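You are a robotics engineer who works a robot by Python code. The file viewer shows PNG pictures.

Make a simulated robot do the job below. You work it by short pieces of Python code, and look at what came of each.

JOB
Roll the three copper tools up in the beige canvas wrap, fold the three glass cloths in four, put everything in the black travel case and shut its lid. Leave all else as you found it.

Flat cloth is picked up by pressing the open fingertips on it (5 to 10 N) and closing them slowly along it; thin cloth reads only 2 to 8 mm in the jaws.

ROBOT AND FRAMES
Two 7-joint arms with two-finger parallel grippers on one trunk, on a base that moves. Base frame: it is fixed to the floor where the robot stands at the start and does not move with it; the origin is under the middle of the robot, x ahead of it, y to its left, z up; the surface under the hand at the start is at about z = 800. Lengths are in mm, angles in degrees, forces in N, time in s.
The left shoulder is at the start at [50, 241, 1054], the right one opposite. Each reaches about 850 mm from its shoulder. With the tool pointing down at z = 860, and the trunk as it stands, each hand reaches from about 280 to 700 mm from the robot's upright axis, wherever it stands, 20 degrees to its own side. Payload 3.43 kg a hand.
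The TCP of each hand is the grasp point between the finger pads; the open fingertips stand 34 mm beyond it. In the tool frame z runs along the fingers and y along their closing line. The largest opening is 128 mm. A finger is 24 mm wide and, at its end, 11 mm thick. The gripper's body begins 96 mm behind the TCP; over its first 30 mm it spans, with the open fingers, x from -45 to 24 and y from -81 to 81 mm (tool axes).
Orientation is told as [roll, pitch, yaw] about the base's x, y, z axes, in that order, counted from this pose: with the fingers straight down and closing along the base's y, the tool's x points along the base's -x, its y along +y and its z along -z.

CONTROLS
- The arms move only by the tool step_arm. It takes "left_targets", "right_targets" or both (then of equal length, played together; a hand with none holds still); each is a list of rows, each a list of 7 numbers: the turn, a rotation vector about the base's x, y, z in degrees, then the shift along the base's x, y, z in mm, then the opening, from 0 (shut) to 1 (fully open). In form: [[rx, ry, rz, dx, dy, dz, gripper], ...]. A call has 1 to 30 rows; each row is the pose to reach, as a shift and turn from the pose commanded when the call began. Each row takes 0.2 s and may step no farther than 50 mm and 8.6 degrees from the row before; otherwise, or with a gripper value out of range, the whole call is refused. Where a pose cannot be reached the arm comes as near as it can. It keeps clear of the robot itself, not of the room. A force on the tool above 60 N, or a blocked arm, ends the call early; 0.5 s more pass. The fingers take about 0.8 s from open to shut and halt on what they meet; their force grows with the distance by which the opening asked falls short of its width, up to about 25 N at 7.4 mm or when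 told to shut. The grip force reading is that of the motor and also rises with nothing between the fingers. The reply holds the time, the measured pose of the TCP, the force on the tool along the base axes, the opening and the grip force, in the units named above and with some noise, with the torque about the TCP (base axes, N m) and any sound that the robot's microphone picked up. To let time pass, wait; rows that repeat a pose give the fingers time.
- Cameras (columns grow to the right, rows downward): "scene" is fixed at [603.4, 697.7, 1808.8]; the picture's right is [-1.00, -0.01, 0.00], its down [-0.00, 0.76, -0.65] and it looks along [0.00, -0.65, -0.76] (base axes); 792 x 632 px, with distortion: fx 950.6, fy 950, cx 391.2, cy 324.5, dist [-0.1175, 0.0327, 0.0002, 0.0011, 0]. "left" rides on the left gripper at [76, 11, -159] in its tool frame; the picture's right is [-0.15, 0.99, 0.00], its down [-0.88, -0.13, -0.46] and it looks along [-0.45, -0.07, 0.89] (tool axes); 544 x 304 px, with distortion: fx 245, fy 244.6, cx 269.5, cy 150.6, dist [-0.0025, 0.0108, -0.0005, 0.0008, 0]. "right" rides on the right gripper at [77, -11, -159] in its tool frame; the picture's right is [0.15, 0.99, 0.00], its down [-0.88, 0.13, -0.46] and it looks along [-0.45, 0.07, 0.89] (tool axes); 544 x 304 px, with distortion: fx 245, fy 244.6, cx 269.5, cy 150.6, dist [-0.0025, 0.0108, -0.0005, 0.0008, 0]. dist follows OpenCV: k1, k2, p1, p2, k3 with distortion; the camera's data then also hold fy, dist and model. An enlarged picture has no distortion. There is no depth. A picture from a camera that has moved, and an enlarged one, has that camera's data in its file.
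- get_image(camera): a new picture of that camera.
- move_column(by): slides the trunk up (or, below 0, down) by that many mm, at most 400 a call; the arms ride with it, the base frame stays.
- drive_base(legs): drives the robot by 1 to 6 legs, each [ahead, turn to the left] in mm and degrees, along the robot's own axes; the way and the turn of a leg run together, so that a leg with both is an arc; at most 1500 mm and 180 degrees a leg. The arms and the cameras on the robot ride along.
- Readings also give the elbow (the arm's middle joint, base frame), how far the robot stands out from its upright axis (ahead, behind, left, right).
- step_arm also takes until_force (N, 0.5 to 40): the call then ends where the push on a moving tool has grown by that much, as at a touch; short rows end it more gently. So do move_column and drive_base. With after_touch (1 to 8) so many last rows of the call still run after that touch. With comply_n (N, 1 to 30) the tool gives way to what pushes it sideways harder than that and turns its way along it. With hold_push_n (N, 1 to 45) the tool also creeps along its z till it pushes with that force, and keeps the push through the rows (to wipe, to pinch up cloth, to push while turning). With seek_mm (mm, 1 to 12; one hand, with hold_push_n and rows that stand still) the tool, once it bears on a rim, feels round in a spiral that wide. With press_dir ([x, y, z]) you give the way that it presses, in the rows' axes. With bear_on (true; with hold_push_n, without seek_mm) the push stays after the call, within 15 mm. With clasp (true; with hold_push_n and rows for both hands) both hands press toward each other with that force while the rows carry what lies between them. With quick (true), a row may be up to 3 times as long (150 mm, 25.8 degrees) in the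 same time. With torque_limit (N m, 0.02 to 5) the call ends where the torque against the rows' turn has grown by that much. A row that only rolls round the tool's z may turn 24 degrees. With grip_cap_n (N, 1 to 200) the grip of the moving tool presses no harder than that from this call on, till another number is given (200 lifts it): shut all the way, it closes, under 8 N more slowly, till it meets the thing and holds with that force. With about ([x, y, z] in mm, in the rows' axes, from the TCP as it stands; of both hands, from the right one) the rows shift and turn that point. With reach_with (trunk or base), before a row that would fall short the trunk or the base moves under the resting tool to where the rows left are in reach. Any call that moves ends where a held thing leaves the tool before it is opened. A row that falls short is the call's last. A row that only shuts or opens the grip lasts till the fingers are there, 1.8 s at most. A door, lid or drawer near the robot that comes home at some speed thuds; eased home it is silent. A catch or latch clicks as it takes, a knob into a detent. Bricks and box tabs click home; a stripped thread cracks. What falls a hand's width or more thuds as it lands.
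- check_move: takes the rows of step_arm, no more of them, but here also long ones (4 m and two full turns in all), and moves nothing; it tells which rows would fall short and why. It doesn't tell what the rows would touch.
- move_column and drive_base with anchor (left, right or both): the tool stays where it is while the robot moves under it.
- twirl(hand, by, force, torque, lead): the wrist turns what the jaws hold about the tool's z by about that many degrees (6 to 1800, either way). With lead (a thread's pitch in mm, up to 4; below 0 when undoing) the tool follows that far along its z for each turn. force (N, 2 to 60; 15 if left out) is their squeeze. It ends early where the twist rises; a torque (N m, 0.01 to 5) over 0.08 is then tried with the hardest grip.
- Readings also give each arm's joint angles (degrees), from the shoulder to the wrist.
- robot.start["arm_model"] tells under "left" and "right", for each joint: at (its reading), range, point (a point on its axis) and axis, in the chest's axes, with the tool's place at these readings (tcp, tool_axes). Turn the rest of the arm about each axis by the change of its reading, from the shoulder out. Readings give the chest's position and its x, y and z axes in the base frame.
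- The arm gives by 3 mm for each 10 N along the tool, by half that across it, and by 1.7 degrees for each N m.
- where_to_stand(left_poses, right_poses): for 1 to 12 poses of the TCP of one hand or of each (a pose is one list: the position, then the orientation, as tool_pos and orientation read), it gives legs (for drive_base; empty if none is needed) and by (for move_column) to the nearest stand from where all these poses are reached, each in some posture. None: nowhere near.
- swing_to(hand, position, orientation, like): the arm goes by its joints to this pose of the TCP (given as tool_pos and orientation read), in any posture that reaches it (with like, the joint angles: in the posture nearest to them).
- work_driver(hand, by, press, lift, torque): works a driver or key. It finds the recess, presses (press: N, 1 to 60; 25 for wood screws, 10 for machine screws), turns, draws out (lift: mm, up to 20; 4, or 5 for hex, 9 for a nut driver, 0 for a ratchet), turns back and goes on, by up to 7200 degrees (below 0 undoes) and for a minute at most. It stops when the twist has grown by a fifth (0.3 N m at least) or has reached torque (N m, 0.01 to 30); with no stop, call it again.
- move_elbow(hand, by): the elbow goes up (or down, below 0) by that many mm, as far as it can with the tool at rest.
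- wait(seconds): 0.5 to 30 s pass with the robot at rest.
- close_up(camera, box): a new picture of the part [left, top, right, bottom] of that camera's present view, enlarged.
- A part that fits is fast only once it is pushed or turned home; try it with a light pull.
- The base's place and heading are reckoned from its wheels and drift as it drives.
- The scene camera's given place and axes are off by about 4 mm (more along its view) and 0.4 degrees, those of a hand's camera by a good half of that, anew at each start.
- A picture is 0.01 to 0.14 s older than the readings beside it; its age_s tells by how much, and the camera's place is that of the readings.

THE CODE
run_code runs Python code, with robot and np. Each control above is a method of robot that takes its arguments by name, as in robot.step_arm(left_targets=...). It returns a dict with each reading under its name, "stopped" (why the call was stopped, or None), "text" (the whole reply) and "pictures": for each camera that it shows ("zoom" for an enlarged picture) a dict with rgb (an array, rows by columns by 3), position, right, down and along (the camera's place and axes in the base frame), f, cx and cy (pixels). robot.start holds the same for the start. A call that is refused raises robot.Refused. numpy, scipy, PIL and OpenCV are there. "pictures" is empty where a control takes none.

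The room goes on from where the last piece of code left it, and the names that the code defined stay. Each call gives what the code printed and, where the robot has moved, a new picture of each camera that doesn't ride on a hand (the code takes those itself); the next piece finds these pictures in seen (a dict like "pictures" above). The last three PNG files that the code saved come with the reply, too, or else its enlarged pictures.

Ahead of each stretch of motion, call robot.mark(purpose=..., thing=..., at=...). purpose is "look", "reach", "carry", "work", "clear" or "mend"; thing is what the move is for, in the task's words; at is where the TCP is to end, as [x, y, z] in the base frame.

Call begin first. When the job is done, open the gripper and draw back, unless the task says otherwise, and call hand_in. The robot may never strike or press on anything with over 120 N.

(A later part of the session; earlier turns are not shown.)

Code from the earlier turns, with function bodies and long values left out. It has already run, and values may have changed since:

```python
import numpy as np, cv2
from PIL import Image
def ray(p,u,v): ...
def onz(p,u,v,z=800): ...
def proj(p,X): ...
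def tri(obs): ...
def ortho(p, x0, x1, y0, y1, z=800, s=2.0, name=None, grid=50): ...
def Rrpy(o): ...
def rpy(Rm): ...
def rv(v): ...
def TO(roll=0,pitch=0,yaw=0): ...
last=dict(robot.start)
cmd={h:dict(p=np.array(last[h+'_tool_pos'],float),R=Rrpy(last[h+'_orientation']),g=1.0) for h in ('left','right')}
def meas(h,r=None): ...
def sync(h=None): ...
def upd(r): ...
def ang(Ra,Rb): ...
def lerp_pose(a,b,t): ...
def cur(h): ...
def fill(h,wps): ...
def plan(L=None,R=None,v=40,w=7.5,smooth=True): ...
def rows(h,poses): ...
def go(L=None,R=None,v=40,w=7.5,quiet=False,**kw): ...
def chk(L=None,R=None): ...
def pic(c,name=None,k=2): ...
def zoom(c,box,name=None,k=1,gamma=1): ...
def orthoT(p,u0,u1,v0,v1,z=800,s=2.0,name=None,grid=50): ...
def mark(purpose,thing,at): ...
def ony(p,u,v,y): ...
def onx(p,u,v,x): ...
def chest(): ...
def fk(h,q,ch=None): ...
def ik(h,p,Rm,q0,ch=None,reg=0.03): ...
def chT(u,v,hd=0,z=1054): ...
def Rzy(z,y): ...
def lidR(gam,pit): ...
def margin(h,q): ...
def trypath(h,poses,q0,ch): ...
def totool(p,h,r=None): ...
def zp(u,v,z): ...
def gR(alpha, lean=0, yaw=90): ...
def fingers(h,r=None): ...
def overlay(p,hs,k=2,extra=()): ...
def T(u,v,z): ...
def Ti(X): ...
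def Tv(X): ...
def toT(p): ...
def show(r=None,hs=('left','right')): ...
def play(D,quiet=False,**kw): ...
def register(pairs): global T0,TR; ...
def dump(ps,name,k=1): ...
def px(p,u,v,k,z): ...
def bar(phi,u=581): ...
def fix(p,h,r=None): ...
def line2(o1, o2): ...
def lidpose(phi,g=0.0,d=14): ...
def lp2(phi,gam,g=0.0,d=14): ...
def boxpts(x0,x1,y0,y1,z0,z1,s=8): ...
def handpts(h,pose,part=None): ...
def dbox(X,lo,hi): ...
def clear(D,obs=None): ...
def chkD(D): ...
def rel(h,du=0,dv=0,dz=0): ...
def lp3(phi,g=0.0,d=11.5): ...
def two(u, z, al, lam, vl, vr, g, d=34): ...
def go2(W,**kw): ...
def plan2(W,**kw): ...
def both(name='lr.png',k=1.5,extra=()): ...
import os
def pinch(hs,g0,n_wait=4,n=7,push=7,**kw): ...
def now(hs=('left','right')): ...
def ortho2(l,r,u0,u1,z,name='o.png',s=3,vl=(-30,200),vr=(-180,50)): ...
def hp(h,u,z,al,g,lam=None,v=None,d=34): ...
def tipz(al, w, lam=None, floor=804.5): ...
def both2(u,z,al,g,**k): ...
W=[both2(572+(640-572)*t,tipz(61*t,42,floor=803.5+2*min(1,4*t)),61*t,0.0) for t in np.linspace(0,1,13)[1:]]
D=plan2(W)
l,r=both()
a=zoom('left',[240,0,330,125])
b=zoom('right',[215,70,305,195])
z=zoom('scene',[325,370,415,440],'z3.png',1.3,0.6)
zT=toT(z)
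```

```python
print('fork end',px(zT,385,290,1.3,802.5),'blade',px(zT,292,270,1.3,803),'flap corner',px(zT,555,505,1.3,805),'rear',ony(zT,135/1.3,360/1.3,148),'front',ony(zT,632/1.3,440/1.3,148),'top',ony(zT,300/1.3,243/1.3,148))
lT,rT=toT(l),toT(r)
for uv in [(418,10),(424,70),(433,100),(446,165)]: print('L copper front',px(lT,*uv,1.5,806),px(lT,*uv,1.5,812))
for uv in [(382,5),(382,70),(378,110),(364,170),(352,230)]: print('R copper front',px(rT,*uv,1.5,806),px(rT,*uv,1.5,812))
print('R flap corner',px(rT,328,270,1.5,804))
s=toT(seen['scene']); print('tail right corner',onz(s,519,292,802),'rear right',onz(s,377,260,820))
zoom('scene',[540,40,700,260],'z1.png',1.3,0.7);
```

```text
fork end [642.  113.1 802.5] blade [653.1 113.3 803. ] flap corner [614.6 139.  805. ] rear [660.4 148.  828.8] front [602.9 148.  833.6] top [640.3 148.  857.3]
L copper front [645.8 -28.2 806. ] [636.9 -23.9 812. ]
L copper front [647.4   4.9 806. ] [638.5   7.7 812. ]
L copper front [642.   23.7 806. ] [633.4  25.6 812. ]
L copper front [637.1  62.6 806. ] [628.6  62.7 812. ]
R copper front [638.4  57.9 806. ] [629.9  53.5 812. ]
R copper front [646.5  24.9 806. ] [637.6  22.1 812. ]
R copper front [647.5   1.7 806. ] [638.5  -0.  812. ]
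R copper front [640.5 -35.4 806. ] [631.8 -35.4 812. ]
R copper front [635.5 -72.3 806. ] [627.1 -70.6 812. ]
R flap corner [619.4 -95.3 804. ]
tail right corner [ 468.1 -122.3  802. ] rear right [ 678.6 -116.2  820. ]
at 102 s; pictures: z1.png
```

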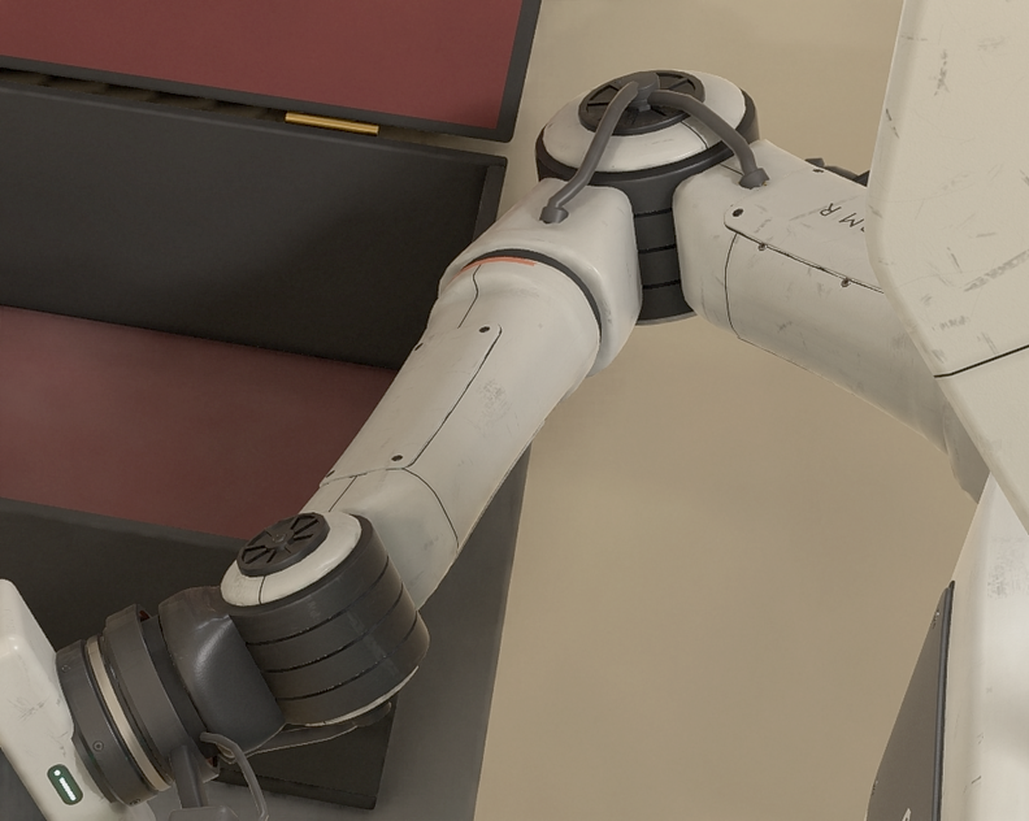

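```python
zc_=Ti(cmd['right']['p']+34*cmd['right']['R'][:,2])[2]
go(R=[hp('right',640,zc_,61,0.22)],grip_cap_n=200,quiet=True)
W=[hp('right',628,zc_+5,57,0.24),hp('right',604,zc_+16,50,0.24),hp('right',598,zc_+38,36,0.2,lam=17,v=-52),hp('right',640,872,0,0.1,lam=13,v=-62)]
D=plan(R=W,v=[8,14,16,16]); clear(D); chkD(D)
mark('reach','beige canvas wrap with the tools',hp('right',648,826,0,0.1,lam=13,v=-62)[0])
play(D)
l,r=both()
zoom('scene',[290,230,470,440],'z1.png',1.3);
```

```text
11 rows {'hands': (43.8, 0), 'rf-table': (12.9, 0), 'rb-case': (53.1, 0), 'rb-table': (41.4, 0)}
every row is in reach
t 105.9 stopped: None
  right T [638.9 -69.  905.8] z [ -4.  22. -97.] y [100.  -1.  -4.] F [-0.1  2.3 -1.3] w 12.9 gf 0.1 q [90, 26, -74, 71, -85, 98, -44] elb [ 422. -306. 1059.]
at 106 s; pictures: scene, lr.png, z1.png
```

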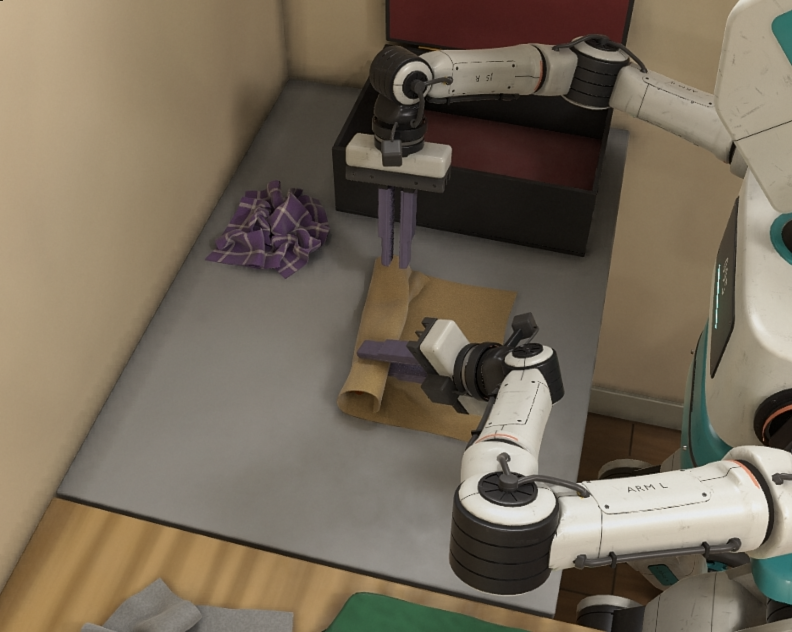

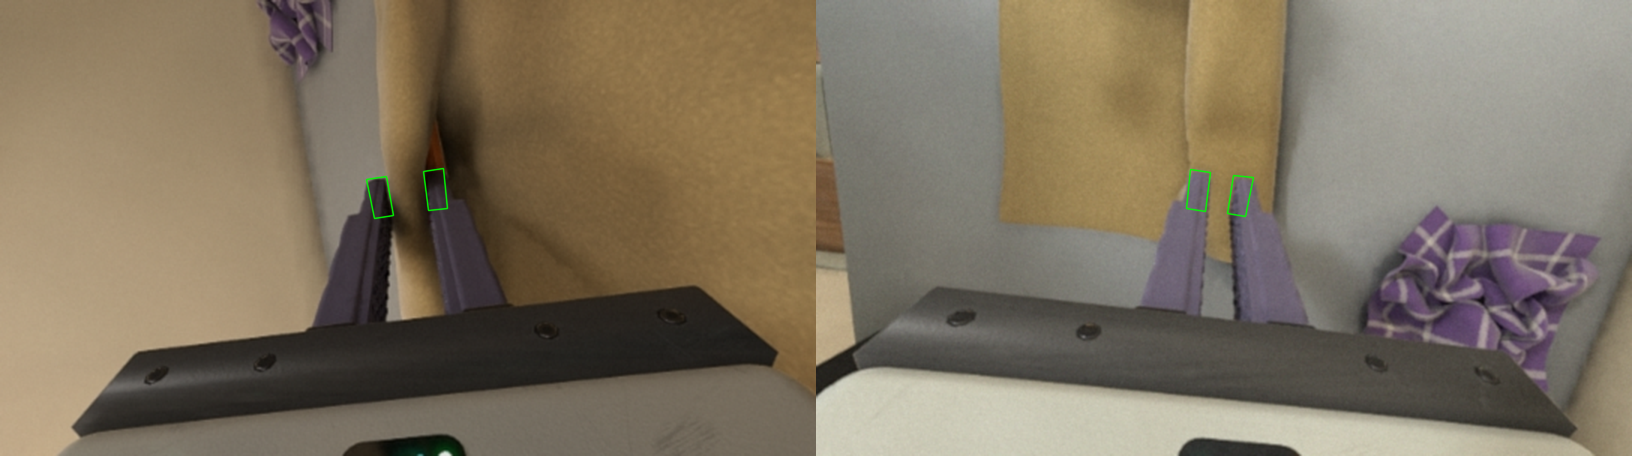

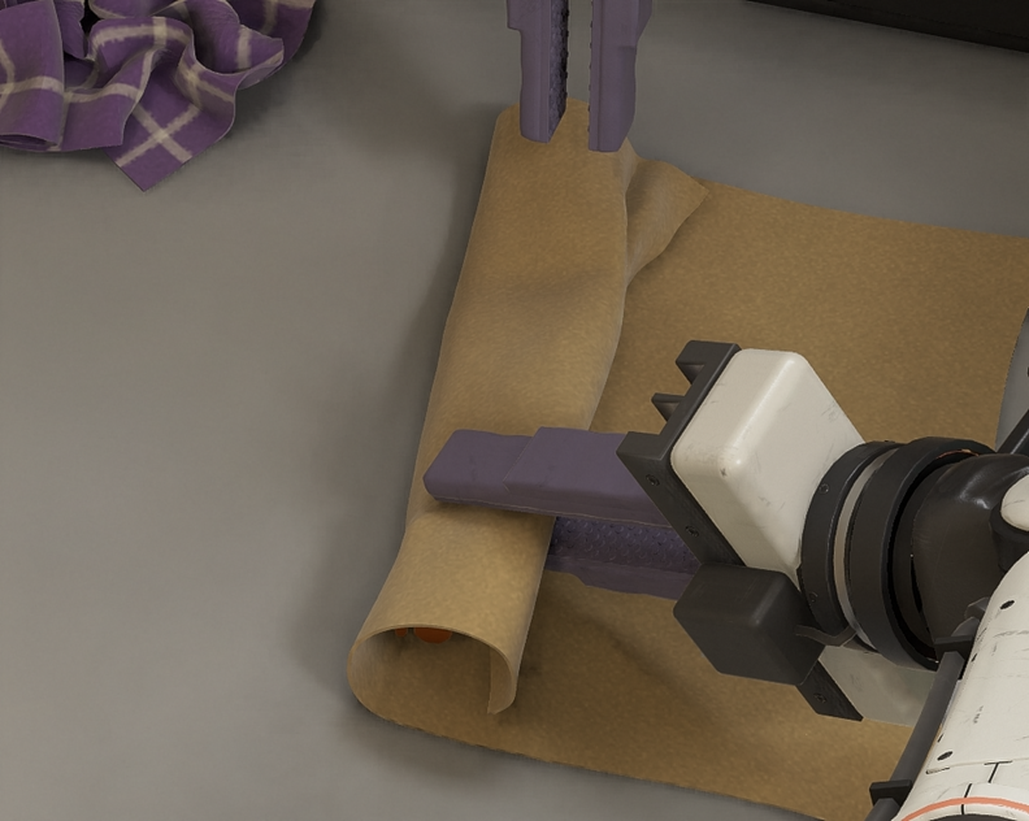

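```python
sync('right')
rT=toT(r); print([ (px(rT,372,y,1.5,820).round(),px(rT,466,y,1.5,820).round()) for y in (30,90,150)])
VR=-28
z0=tipz(0,50,lam=13,floor=803.8)
W=[hp('right',641,866,0,0.62,lam=13,v=-45),hp('right',641,850,0,0.64,lam=13),hp('right',641,z0+12,0,0.64,lam=13),hp('right',641,z0,0,0.64,lam=13)]
D=plan(R=W,v=[6,12,14,7]); clear(D); chkD(D)
mark('reach','beige canvas wrap with the tools',W[-1][0])
play(D)
l,r=both()
```

```text
[(array([605.,  32., 820.]), array([664.,  40., 820.])), (array([609.,  -4., 820.]), array([671.,   5., 820.])), (array([613., -43., 820.]), array([678., -34., 820.]))]
10 rows {'hands': (86.9, 6), 'rf-table': (3.8, 9)}
every row is in reach
t 108.2 stopped: None
  right T [641.1 -36.2 839.2] z [  0.  22. -97.] y [100.   0.   0.] F [-0.6  2.2  0.3] w 80.4 gf 0.0 q [84, 24, -77, 74, -90, 89, -42] elb [ 425. -295. 1027.]
at 108 s; pictures: scene, lr.png
```

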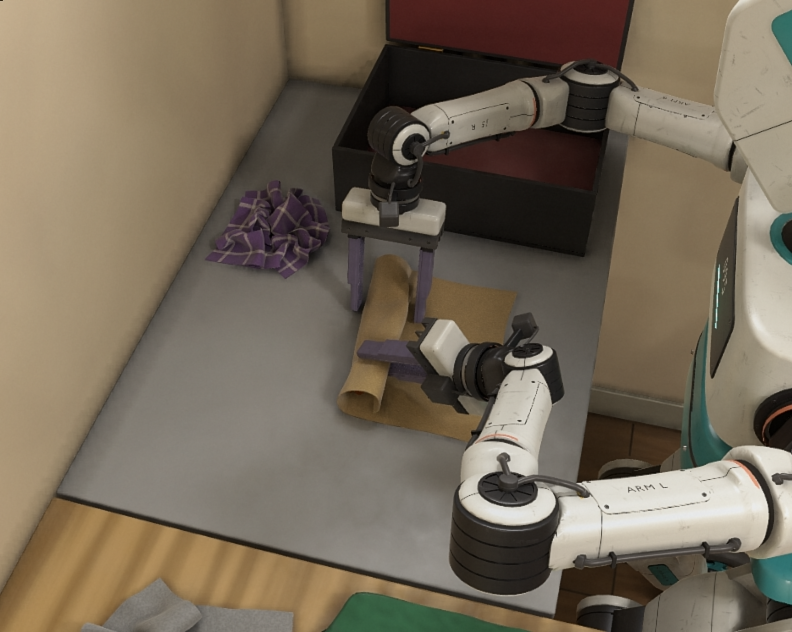

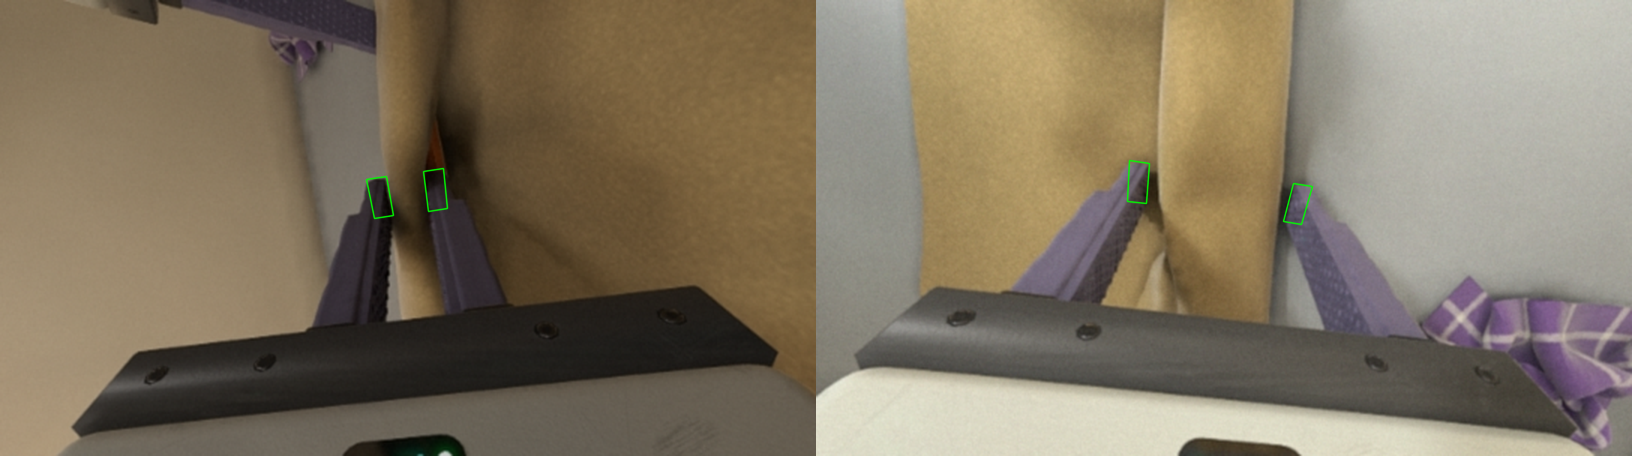

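```python
mark('work','beige canvas wrap with the tools',cmd['right']['p'])
go(R=[(None,None,0.3)],quiet=True)
go(R=[(None,None,0.0)],grip_cap_n=16)
l,r=both()
zoom('scene',[290,230,470,440],'z1.png',1.3);
```

```text
t 110.3 stopped: None
  right T [641.4 -35.4 840.3] z [  1.  23. -97.] y [100.  -1.   1.] F [ 3.2  2.8 -1.1] w 38.8 gf 14.0 q [84, 24, -77, 74, -90, 88, -41] elb [ 426. -297. 1027.]
at 110 s; pictures: scene, lr.png, z1.png
```

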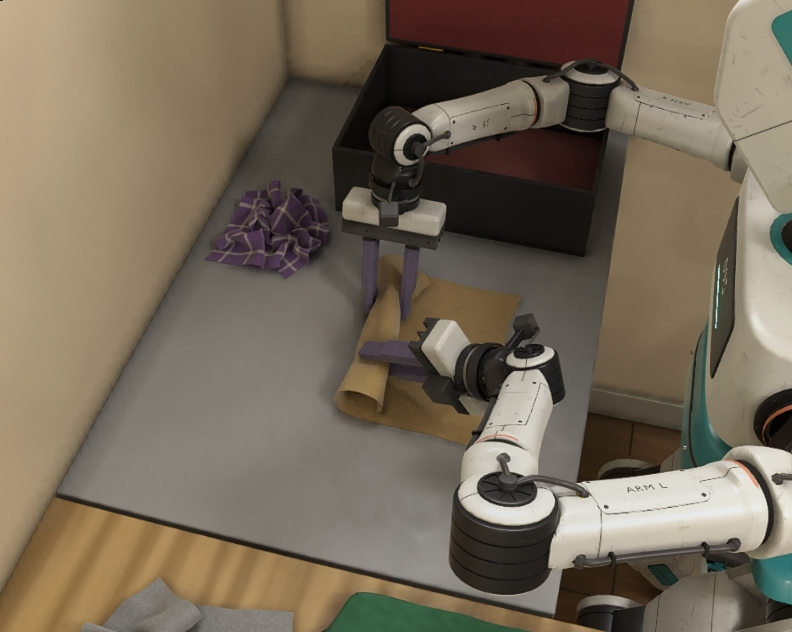

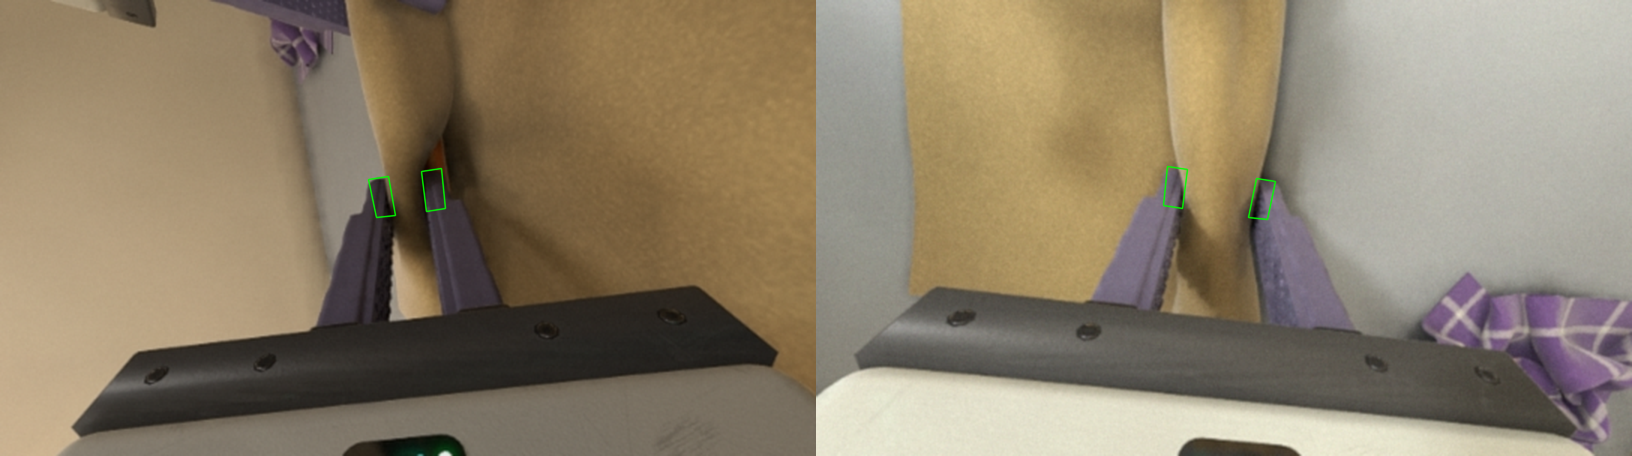

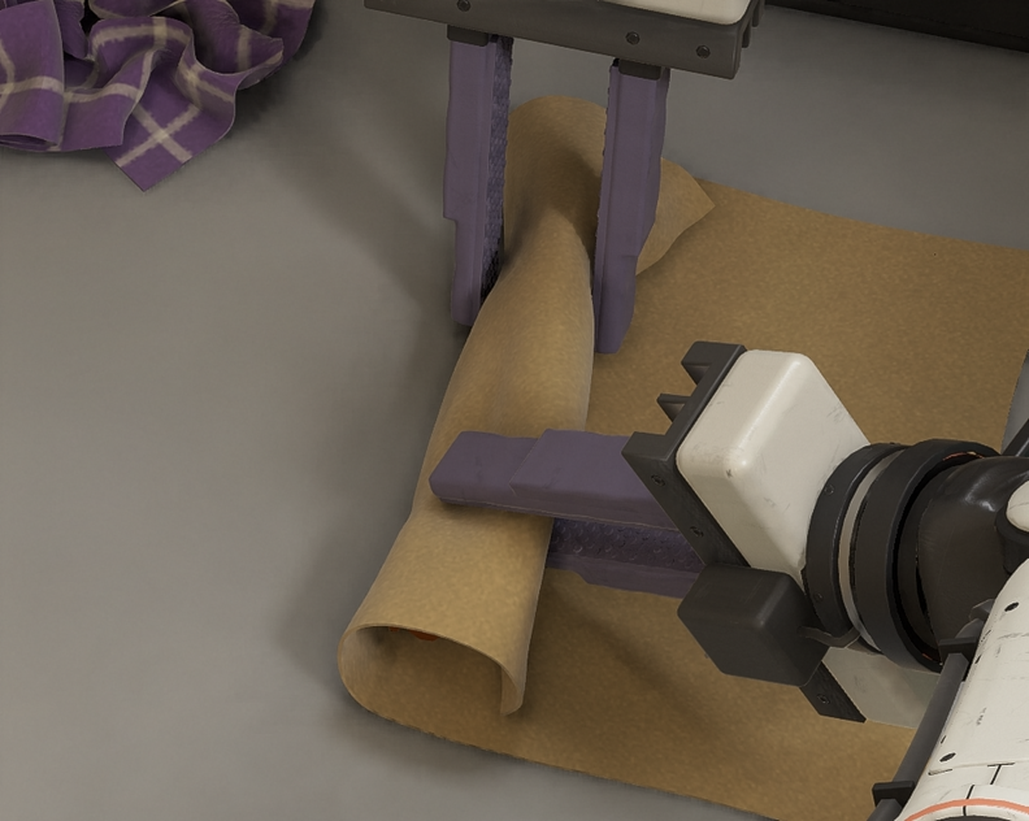

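```python
r_=upd(robot.step_arm(left_targets=[[0,0,0,0,0,0,0.27]],grip_cap_n=200)); sync('left'); cmd['left']['g']=0.27; show(r_)
W=[hp('left',628,834,59,0.27),hp('left',604,838,54,0.27),hp('left',592,862,40,0.2,lam=20,v=82),hp('left',640,876,0,0.1,lam=22,v=88)]
D=plan(L=W,v=[8,14,16,16]); clear(D); chkD(D)
mark('reach','beige canvas wrap with the tools',hp('left',648,826,0,0.1,lam=22,v=88)[0])
play(D)
l,r=both()
zoom('scene',[290,230,470,440],'z1.png',1.3);
```

```text
t 111.3 stopped: None
  left T [609.9  87.2 850.5] z [ 81. -32. -49.] y [-52.   0. -85.] F [ 2.1 -0.4  0.9] w 34.6 gf 0.4 q [101, 30, -120, 124, -164, 63, 26] elb [ 417.  433. 1097.]
  right T [640.8 -36.  840.2] z [  1.  22. -97.] y [100.  -0.   1.] F [-1.1  1.8  0.5] w 38.1 gf 14.5 q [84, 24, -77, 74, -90, 89, -42] elb [ 426. -296. 1028.]
12 rows {'hands': (46.9, 10), 'lf-table': (7.7, 0), 'lb-table': (38.4, 1)}
left hand would fall short: row 2 (row 2: joint 5 at its end (1 is at the shoulder); short by 5.0 mm and 0.0 degrees; another posture of the arm reaches the last pose; with reach_with the robot looks for a place from which the rows are in reach)
   ! left off by 66.9 [-34.3 -13.5 -55.8]
t 112.0 stopped: None
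  left T [605.7  87.3 851.7] z [ 81. -32. -49.] y [-52.   0. -85.] F [ 1.9 -1.4 -0.8] w 34.6 gf 0.0 q [103, 29, -122, 125, -164, 63, 29] elb [ 417.  428. 1108.]
   > left hand out of reach, approached as far as the arm can: row 2 (row 2: joint 5 at its end (1 is at the shoulder); short by 5.0 mm and 0.0 degrees)
at 112 s; pictures: scene, lr.png, z1.png
```

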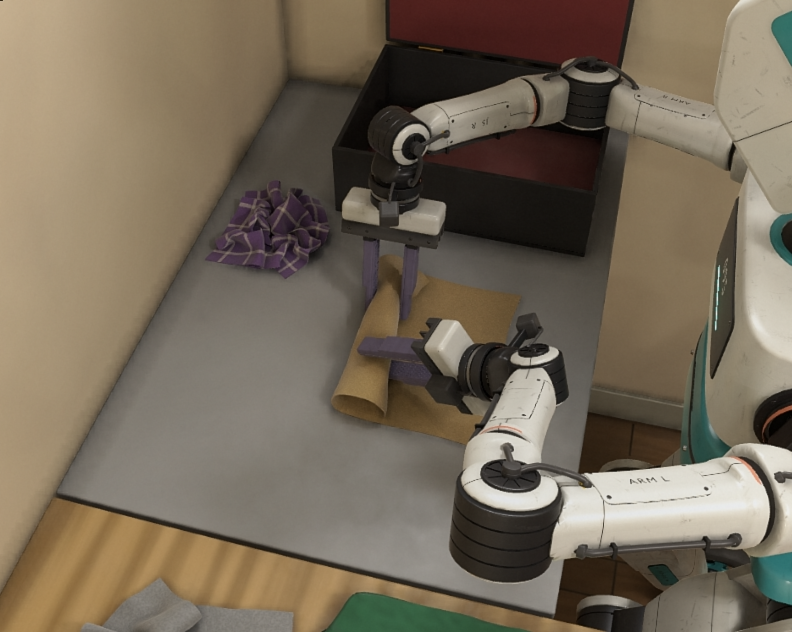

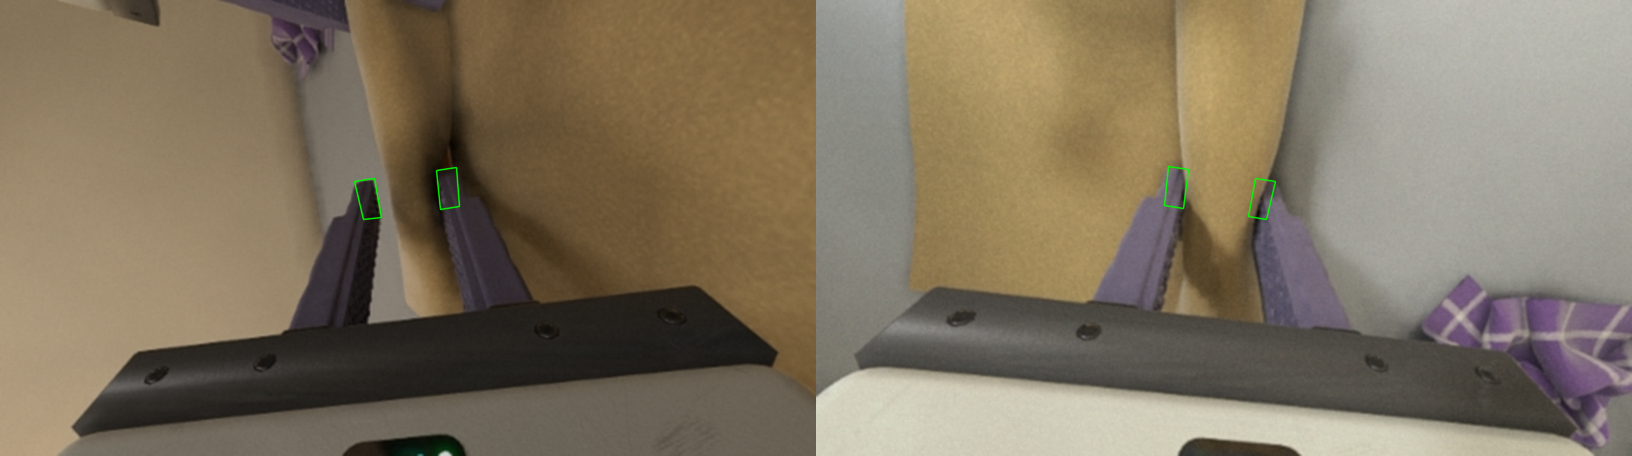

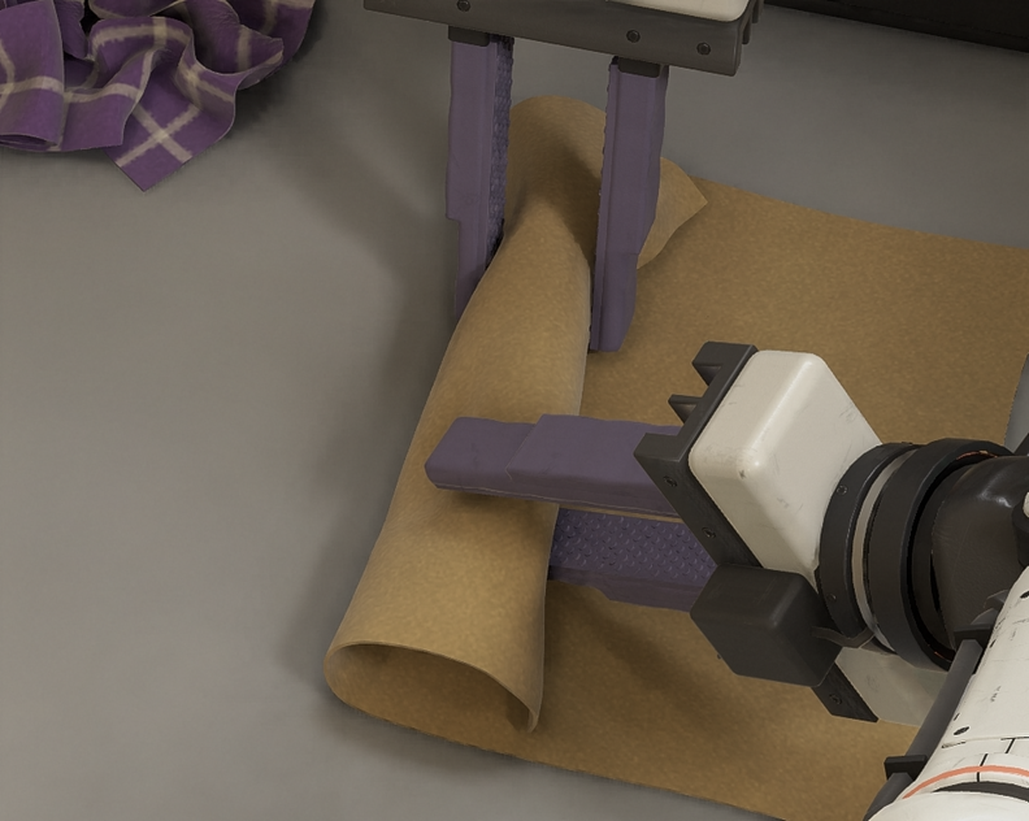

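```python
_play=play
def play(D,quiet=False,**kw):
    n=len(next(iter(D.values()))); i=0
    nch=int(np.ceil(n/30)); m=int(np.ceil(n/nch))
    while i<n:
        a={h+'_targets':rows(h,D[h][i:i+m]) for h in D}
        r=upd(robot.step_arm(**a,**kw))
        for h in D:
            q=D[h][min(i+m,n)-1]; cmd[h].update(p=q[0].copy(),R=q[1].copy(),g=q[2])
        if r['stopped'] or 'out of reach' in r['text']:
            for h in D: sync(h)
            r['short']=True; quiet=False
            break
        for h in D:
            e=np.linalg.norm(meas(h)[0]-cmd[h]['p']); ea=ang(meas(h)[1],cmd[h]['R'])
            if e>3 or ea>1.5: print('   !',h,'off by',round(e,1),Tv(meas(h)[0]-cmd[h]['p']),round(ea,1),'deg')
        i+=m
    if not quiet: show(r,tuple(D))
    return r
def ok(D):
    n=len(next(iter(D.values()))); idx=np.unique(np.linspace(0,n-1,min(n,30)).round().astype(int))
    t=robot.check_move(**{h+'_targets':rows(h,[D[h][i] for i in idx]) for h in D})['text']
    if 'every row' not in t: print(t)
    return 'every row' in t
sync('left'); cmd['left']['g']=0.27
W=[hp('left',626,833,53,0.27),hp('left',600,838,47,0.27),hp('left',588,864,35,0.2,lam=20,v=82),hp('left',640,878,0,0.1,lam=22,v=88)]
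D=plan(L=W,v=[8,14,16,16],w=6); clear(D)
if ok(D):
    play(D)
    l,r=both()
    zoom('scene',[290,230,470,440],'z1.png',1.3);
```

```text
12 rows {'hands': (48.5, 10), 'lf-table': (8.1, 0), 'lb-table': (51.2, 0)}
t 115.0 stopped: None
  left T [639.6 100.4 909.7] z [ -0. -38. -93.] y [-100.    0.    0.] F [-0.6 -0.7 -0.6] w 14.6 gf 0.0 q [108, 23, -106, 72, -56, 71, -46] elb [ 422.  397. 1138.]
at 115 s; pictures: scene, lr.png, z1.png
```

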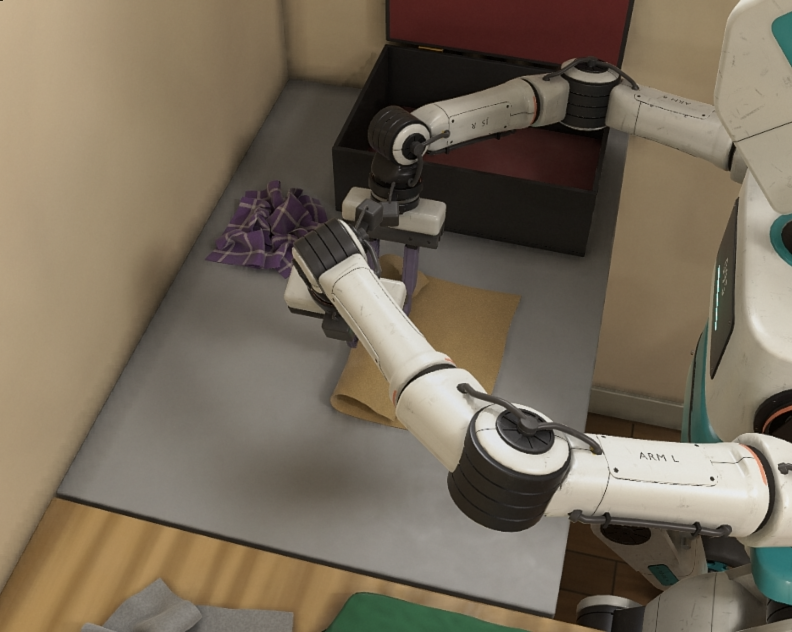

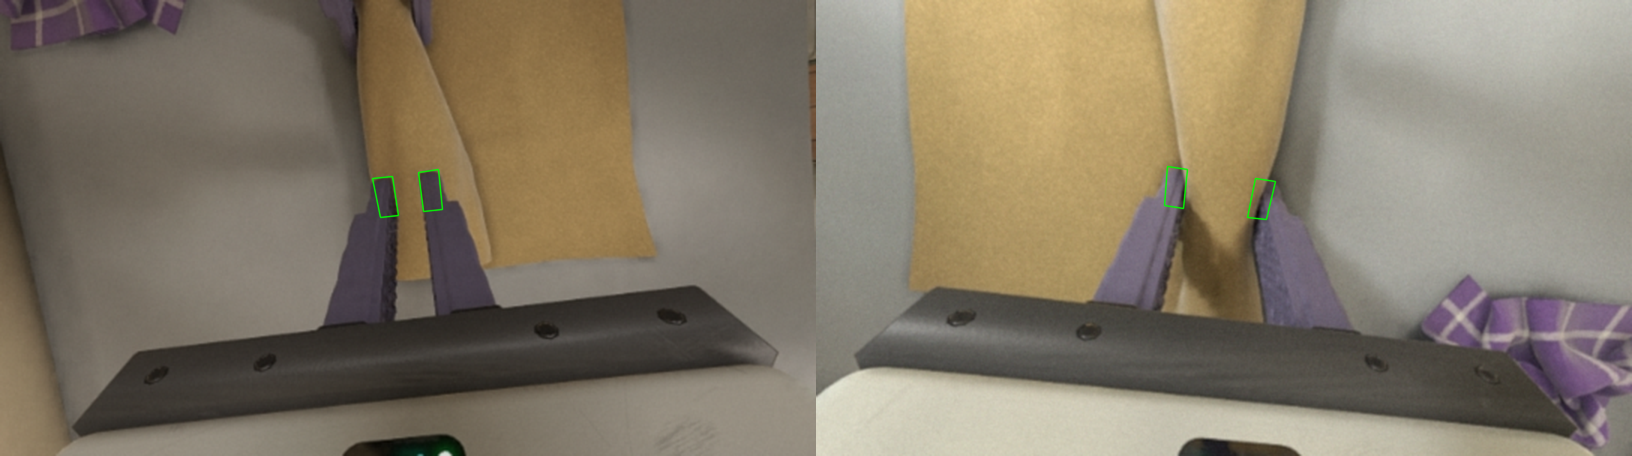

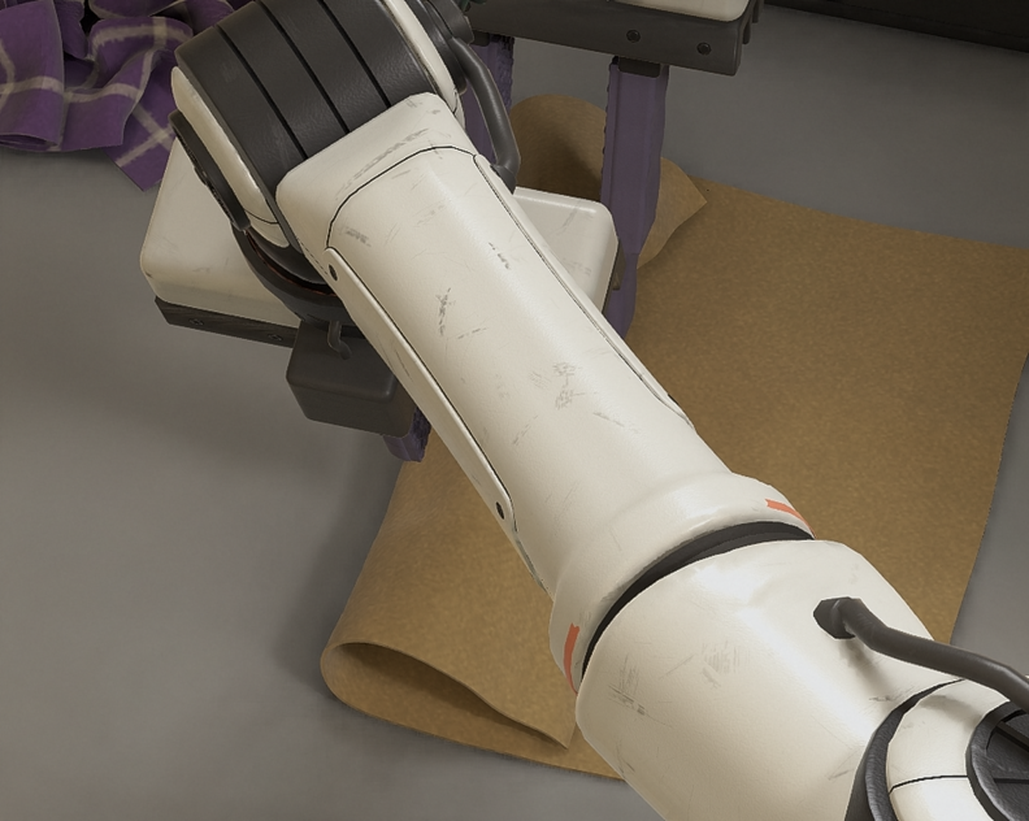

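```python
s=toT(seen['scene']); print(onz(s,521,296,802)); lT=toT(l); print(px(lT,654,256,1.5,802),px(lT,630,150,1.5,802),px(lT,492,262,1.5,805))
mark('clear','beige canvas wrap with the tools',hp('right',630,880,0,0.4,lam=10,v=-50)[0])
go(R=[(None,None,0.47)],grip_cap_n=200,quiet=True)
VL,VR=114,-86
W=[(hp('left',625,878,0,0.2,lam=18,v=98),hp('right',641,835,0,0.47,lam=13,v=-35)),
   (hp('left',600,876,0,0.3,lam=14,v=108),hp('right',630,872,0,0.42,lam=11,v=-55)),
   two(505,850,0,7,VL+6,VR,0.33),two(492,822,0,7,VL,VR,0.33)]
D=plan2(W,v=[15,25,40,18]); clear(D)
if ok(D):
    mark('reach','near edge of the beige canvas wrap',W[-1][0][0])
    play(D); l,r=both(); ortho2(l,r,430,700,803,s=2.6)
```

```text
[ 464.  -115.3  802. ]
[465.3 159.3 802. ] [475.8  78.  802. ] [585.9 147.7 805. ]
10 rows {'hands': (36.4, 9), 'rf-table': (18.1, 0), 'lf-table': (20.5, 9)}
t 118.4 stopped: None
  left T [491.8 117.7 855.4] z [  0. -13. -99.] y [-100.   -0.   -0.] F [ 0.9 -0.1  1.1] w 41.9 gf 0.0 q [119, 26, -116, 110, -67, 64, -16] elb [ 396.  417. 1183.]
  right T [491.7 -90.7 856.1] z [  0.  13. -99.] y [100.  -0.   0.] F [1.5 2.5 0.4] w 41.9 gf 0.0 q [85, 44, -77, 115, -87, 94, -20] elb [ 370. -390. 1036.]
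at 118 s; pictures: scene, o1.png, o2.png, o.png
```

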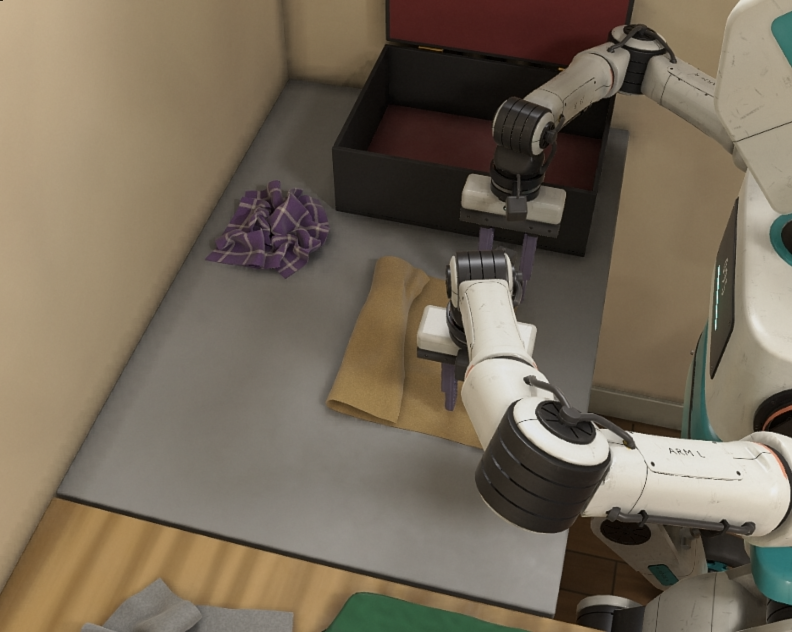

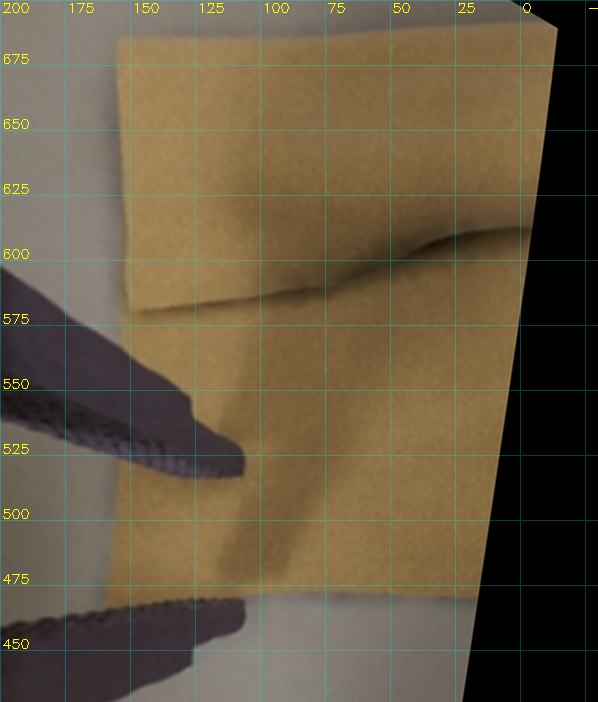

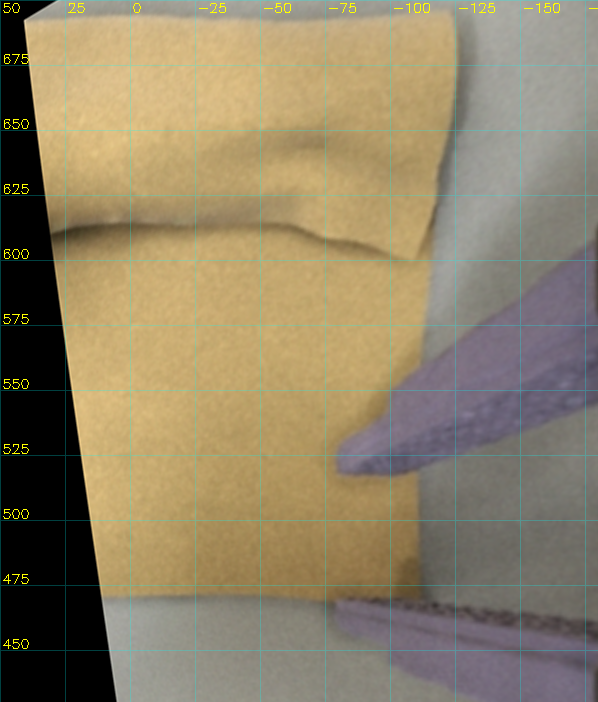

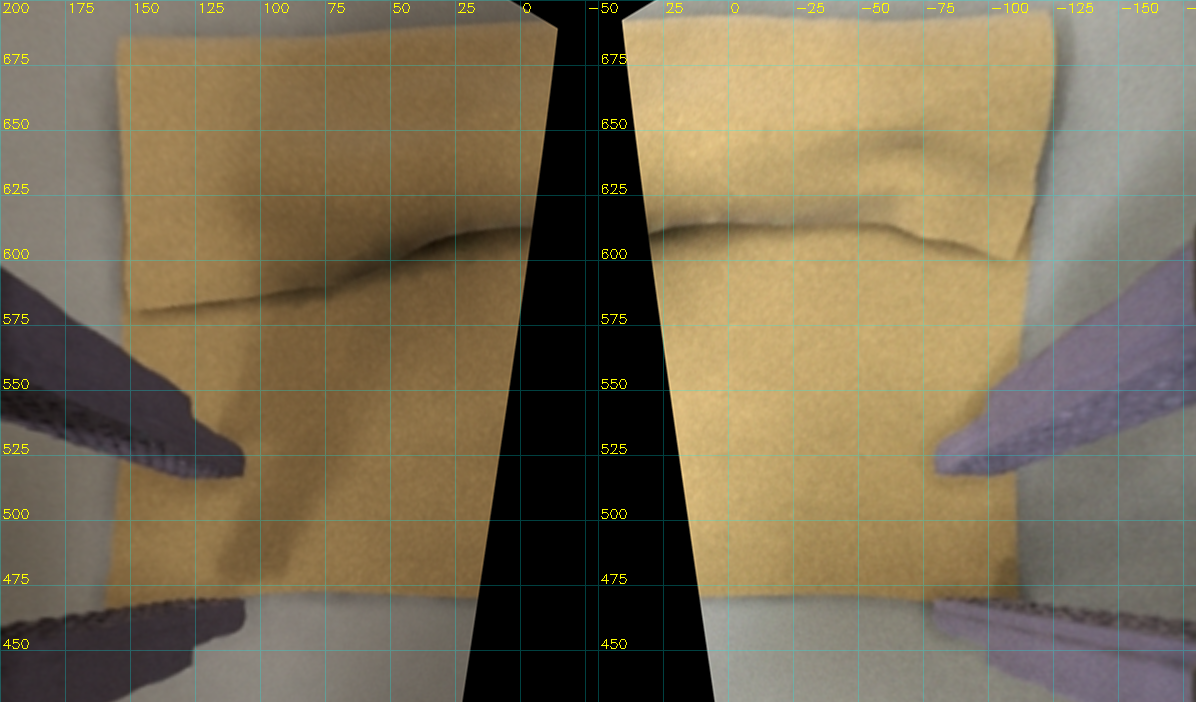

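```python
VL,VR=122,-79
go2([two(494,812,0,7,VL,VR,0.33),two(494,804,0,7,VL,VR,0.33)],v=[12,6],quiet=True)
def pinch(hs,g0,steps=(0.75,0.52,0.3),n_wait=3,push=6.5,**kw):
    gs=[g0]*n_wait+[max(g0*s,0.1) for s in steps]+[0,0,0]
    r=upd(robot.step_arm(**{h+'_targets':[[0,0,0,0,0,0,float(g)] for g in gs] for h in hs},hold_push_n=push,**kw))
    for h in hs:
        sync(h); cmd[h]['g']=0.0
        cmd[h]['p']=cmd[h]['p']+cmd[h]['R'][:,2]*push/1.4   # the aim lies deeper than the pressed tool
    show(r,hs); return r
mark('work','beige canvas wrap',cmd['left']['p'])
pinch(('left','right'),0.33)
l,r=both(); ortho2(l,r,430,700,803,s=2.6)
import glob
for f in glob.glob('/tmp/o[12].png'): os.remove(f)
```

```text
t 123.6 stopped: None
  left T [494.1 125.1 836.7] z [  0. -13. -99.] y [-100.   -0.   -0.] F [ 0.8 -0.2  4.9] w 2.7 gf 25.2 q [117, 27, -118, 110, -70, 62, -16] elb [ 399.  422. 1173.]
  right T [494.1 -82.4 836.7] z [  1.  12. -99.] y [100.   0.   1.] F [0.9 0.9 8.1] w 2.7 gf 24.7 q [83, 43, -78, 114, -90, 92, -20] elb [ 373. -384. 1027.]
at 124 s; pictures: scene, lr.png, o.png
```

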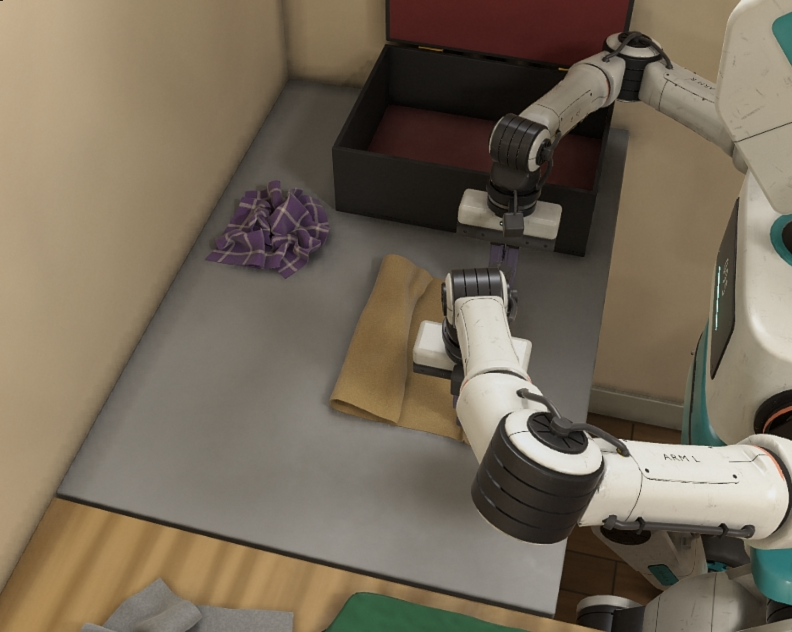

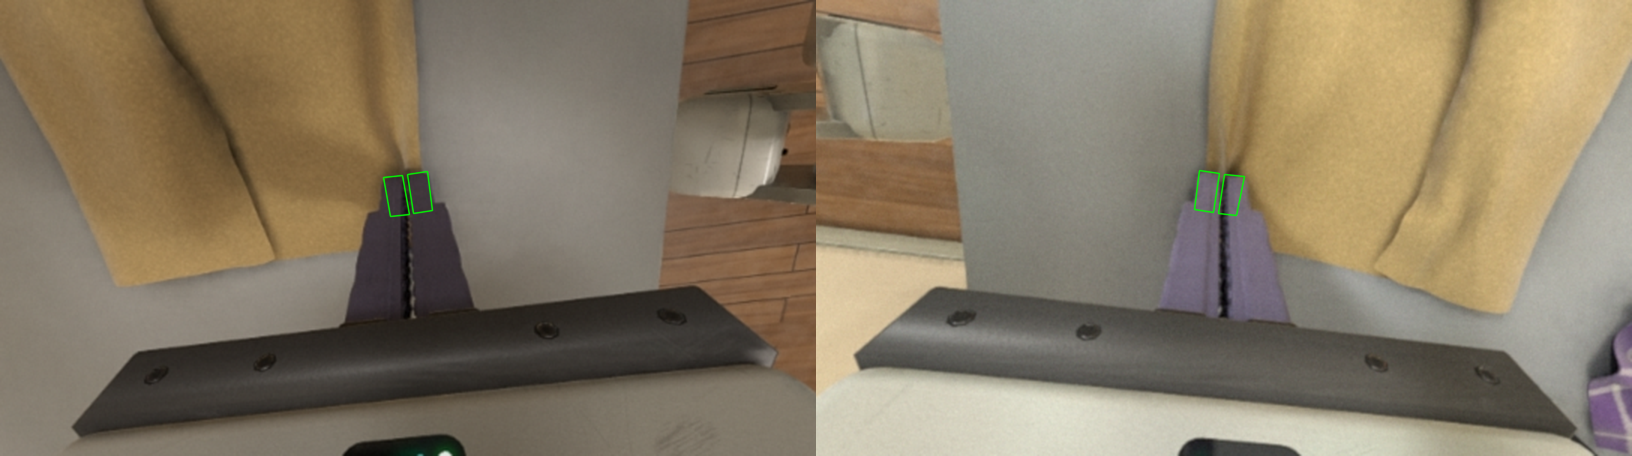

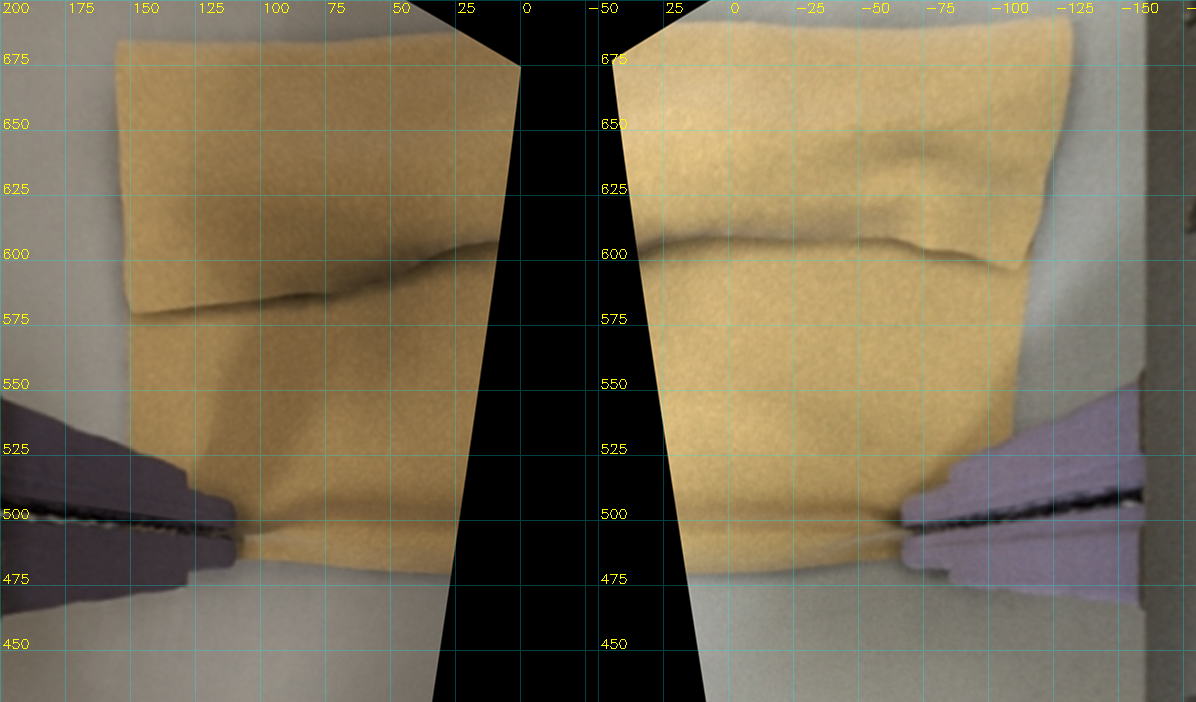

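```python
path=[(496,812),(502,835),(520,860),(548,880),(582,890),(618,890),(650,880),(675,862),(688,843),(692,830)]
W=[two(u,z,0,7,VL-7*i/9,VR-7*i/9,0.0) for i,(u,z) in enumerate(path)]
D=plan2(W,v=20); clear(D)
if ok(D):
    mark('work','beige canvas wrap',W[-1][0][0])
    play(D); l,r=both(); zoom('scene',[290,230,470,440],'z1.png',1.3)
```

```text
18 rows {'hands': (37.4, 0), 'lf-table': (10.5, 0), 'rf-table': (10.5, 0)}
t 127.7 stopped: None
  left T [691.5 119.9 865.1] z [ -0. -12. -99.] y [-100.    0.    0.] F [ 0.7 -1.7  0. ] w 2.7 gf 25.3 q [103, 8, -111, 48, -62, 81, -53] elb [ 443.  316. 1118.]
  right T [691.4 -90.3 865.1] z [ -1.  12. -99.] y [100.  -0.  -1.] F [-0.4  4.7  0.3] w 2.5 gf 25.0 q [90, 19, -78, 54, -91, 95, -55] elb [ 436. -269. 1055.]
at 128 s; pictures: scene, lr.png, z1.png
```

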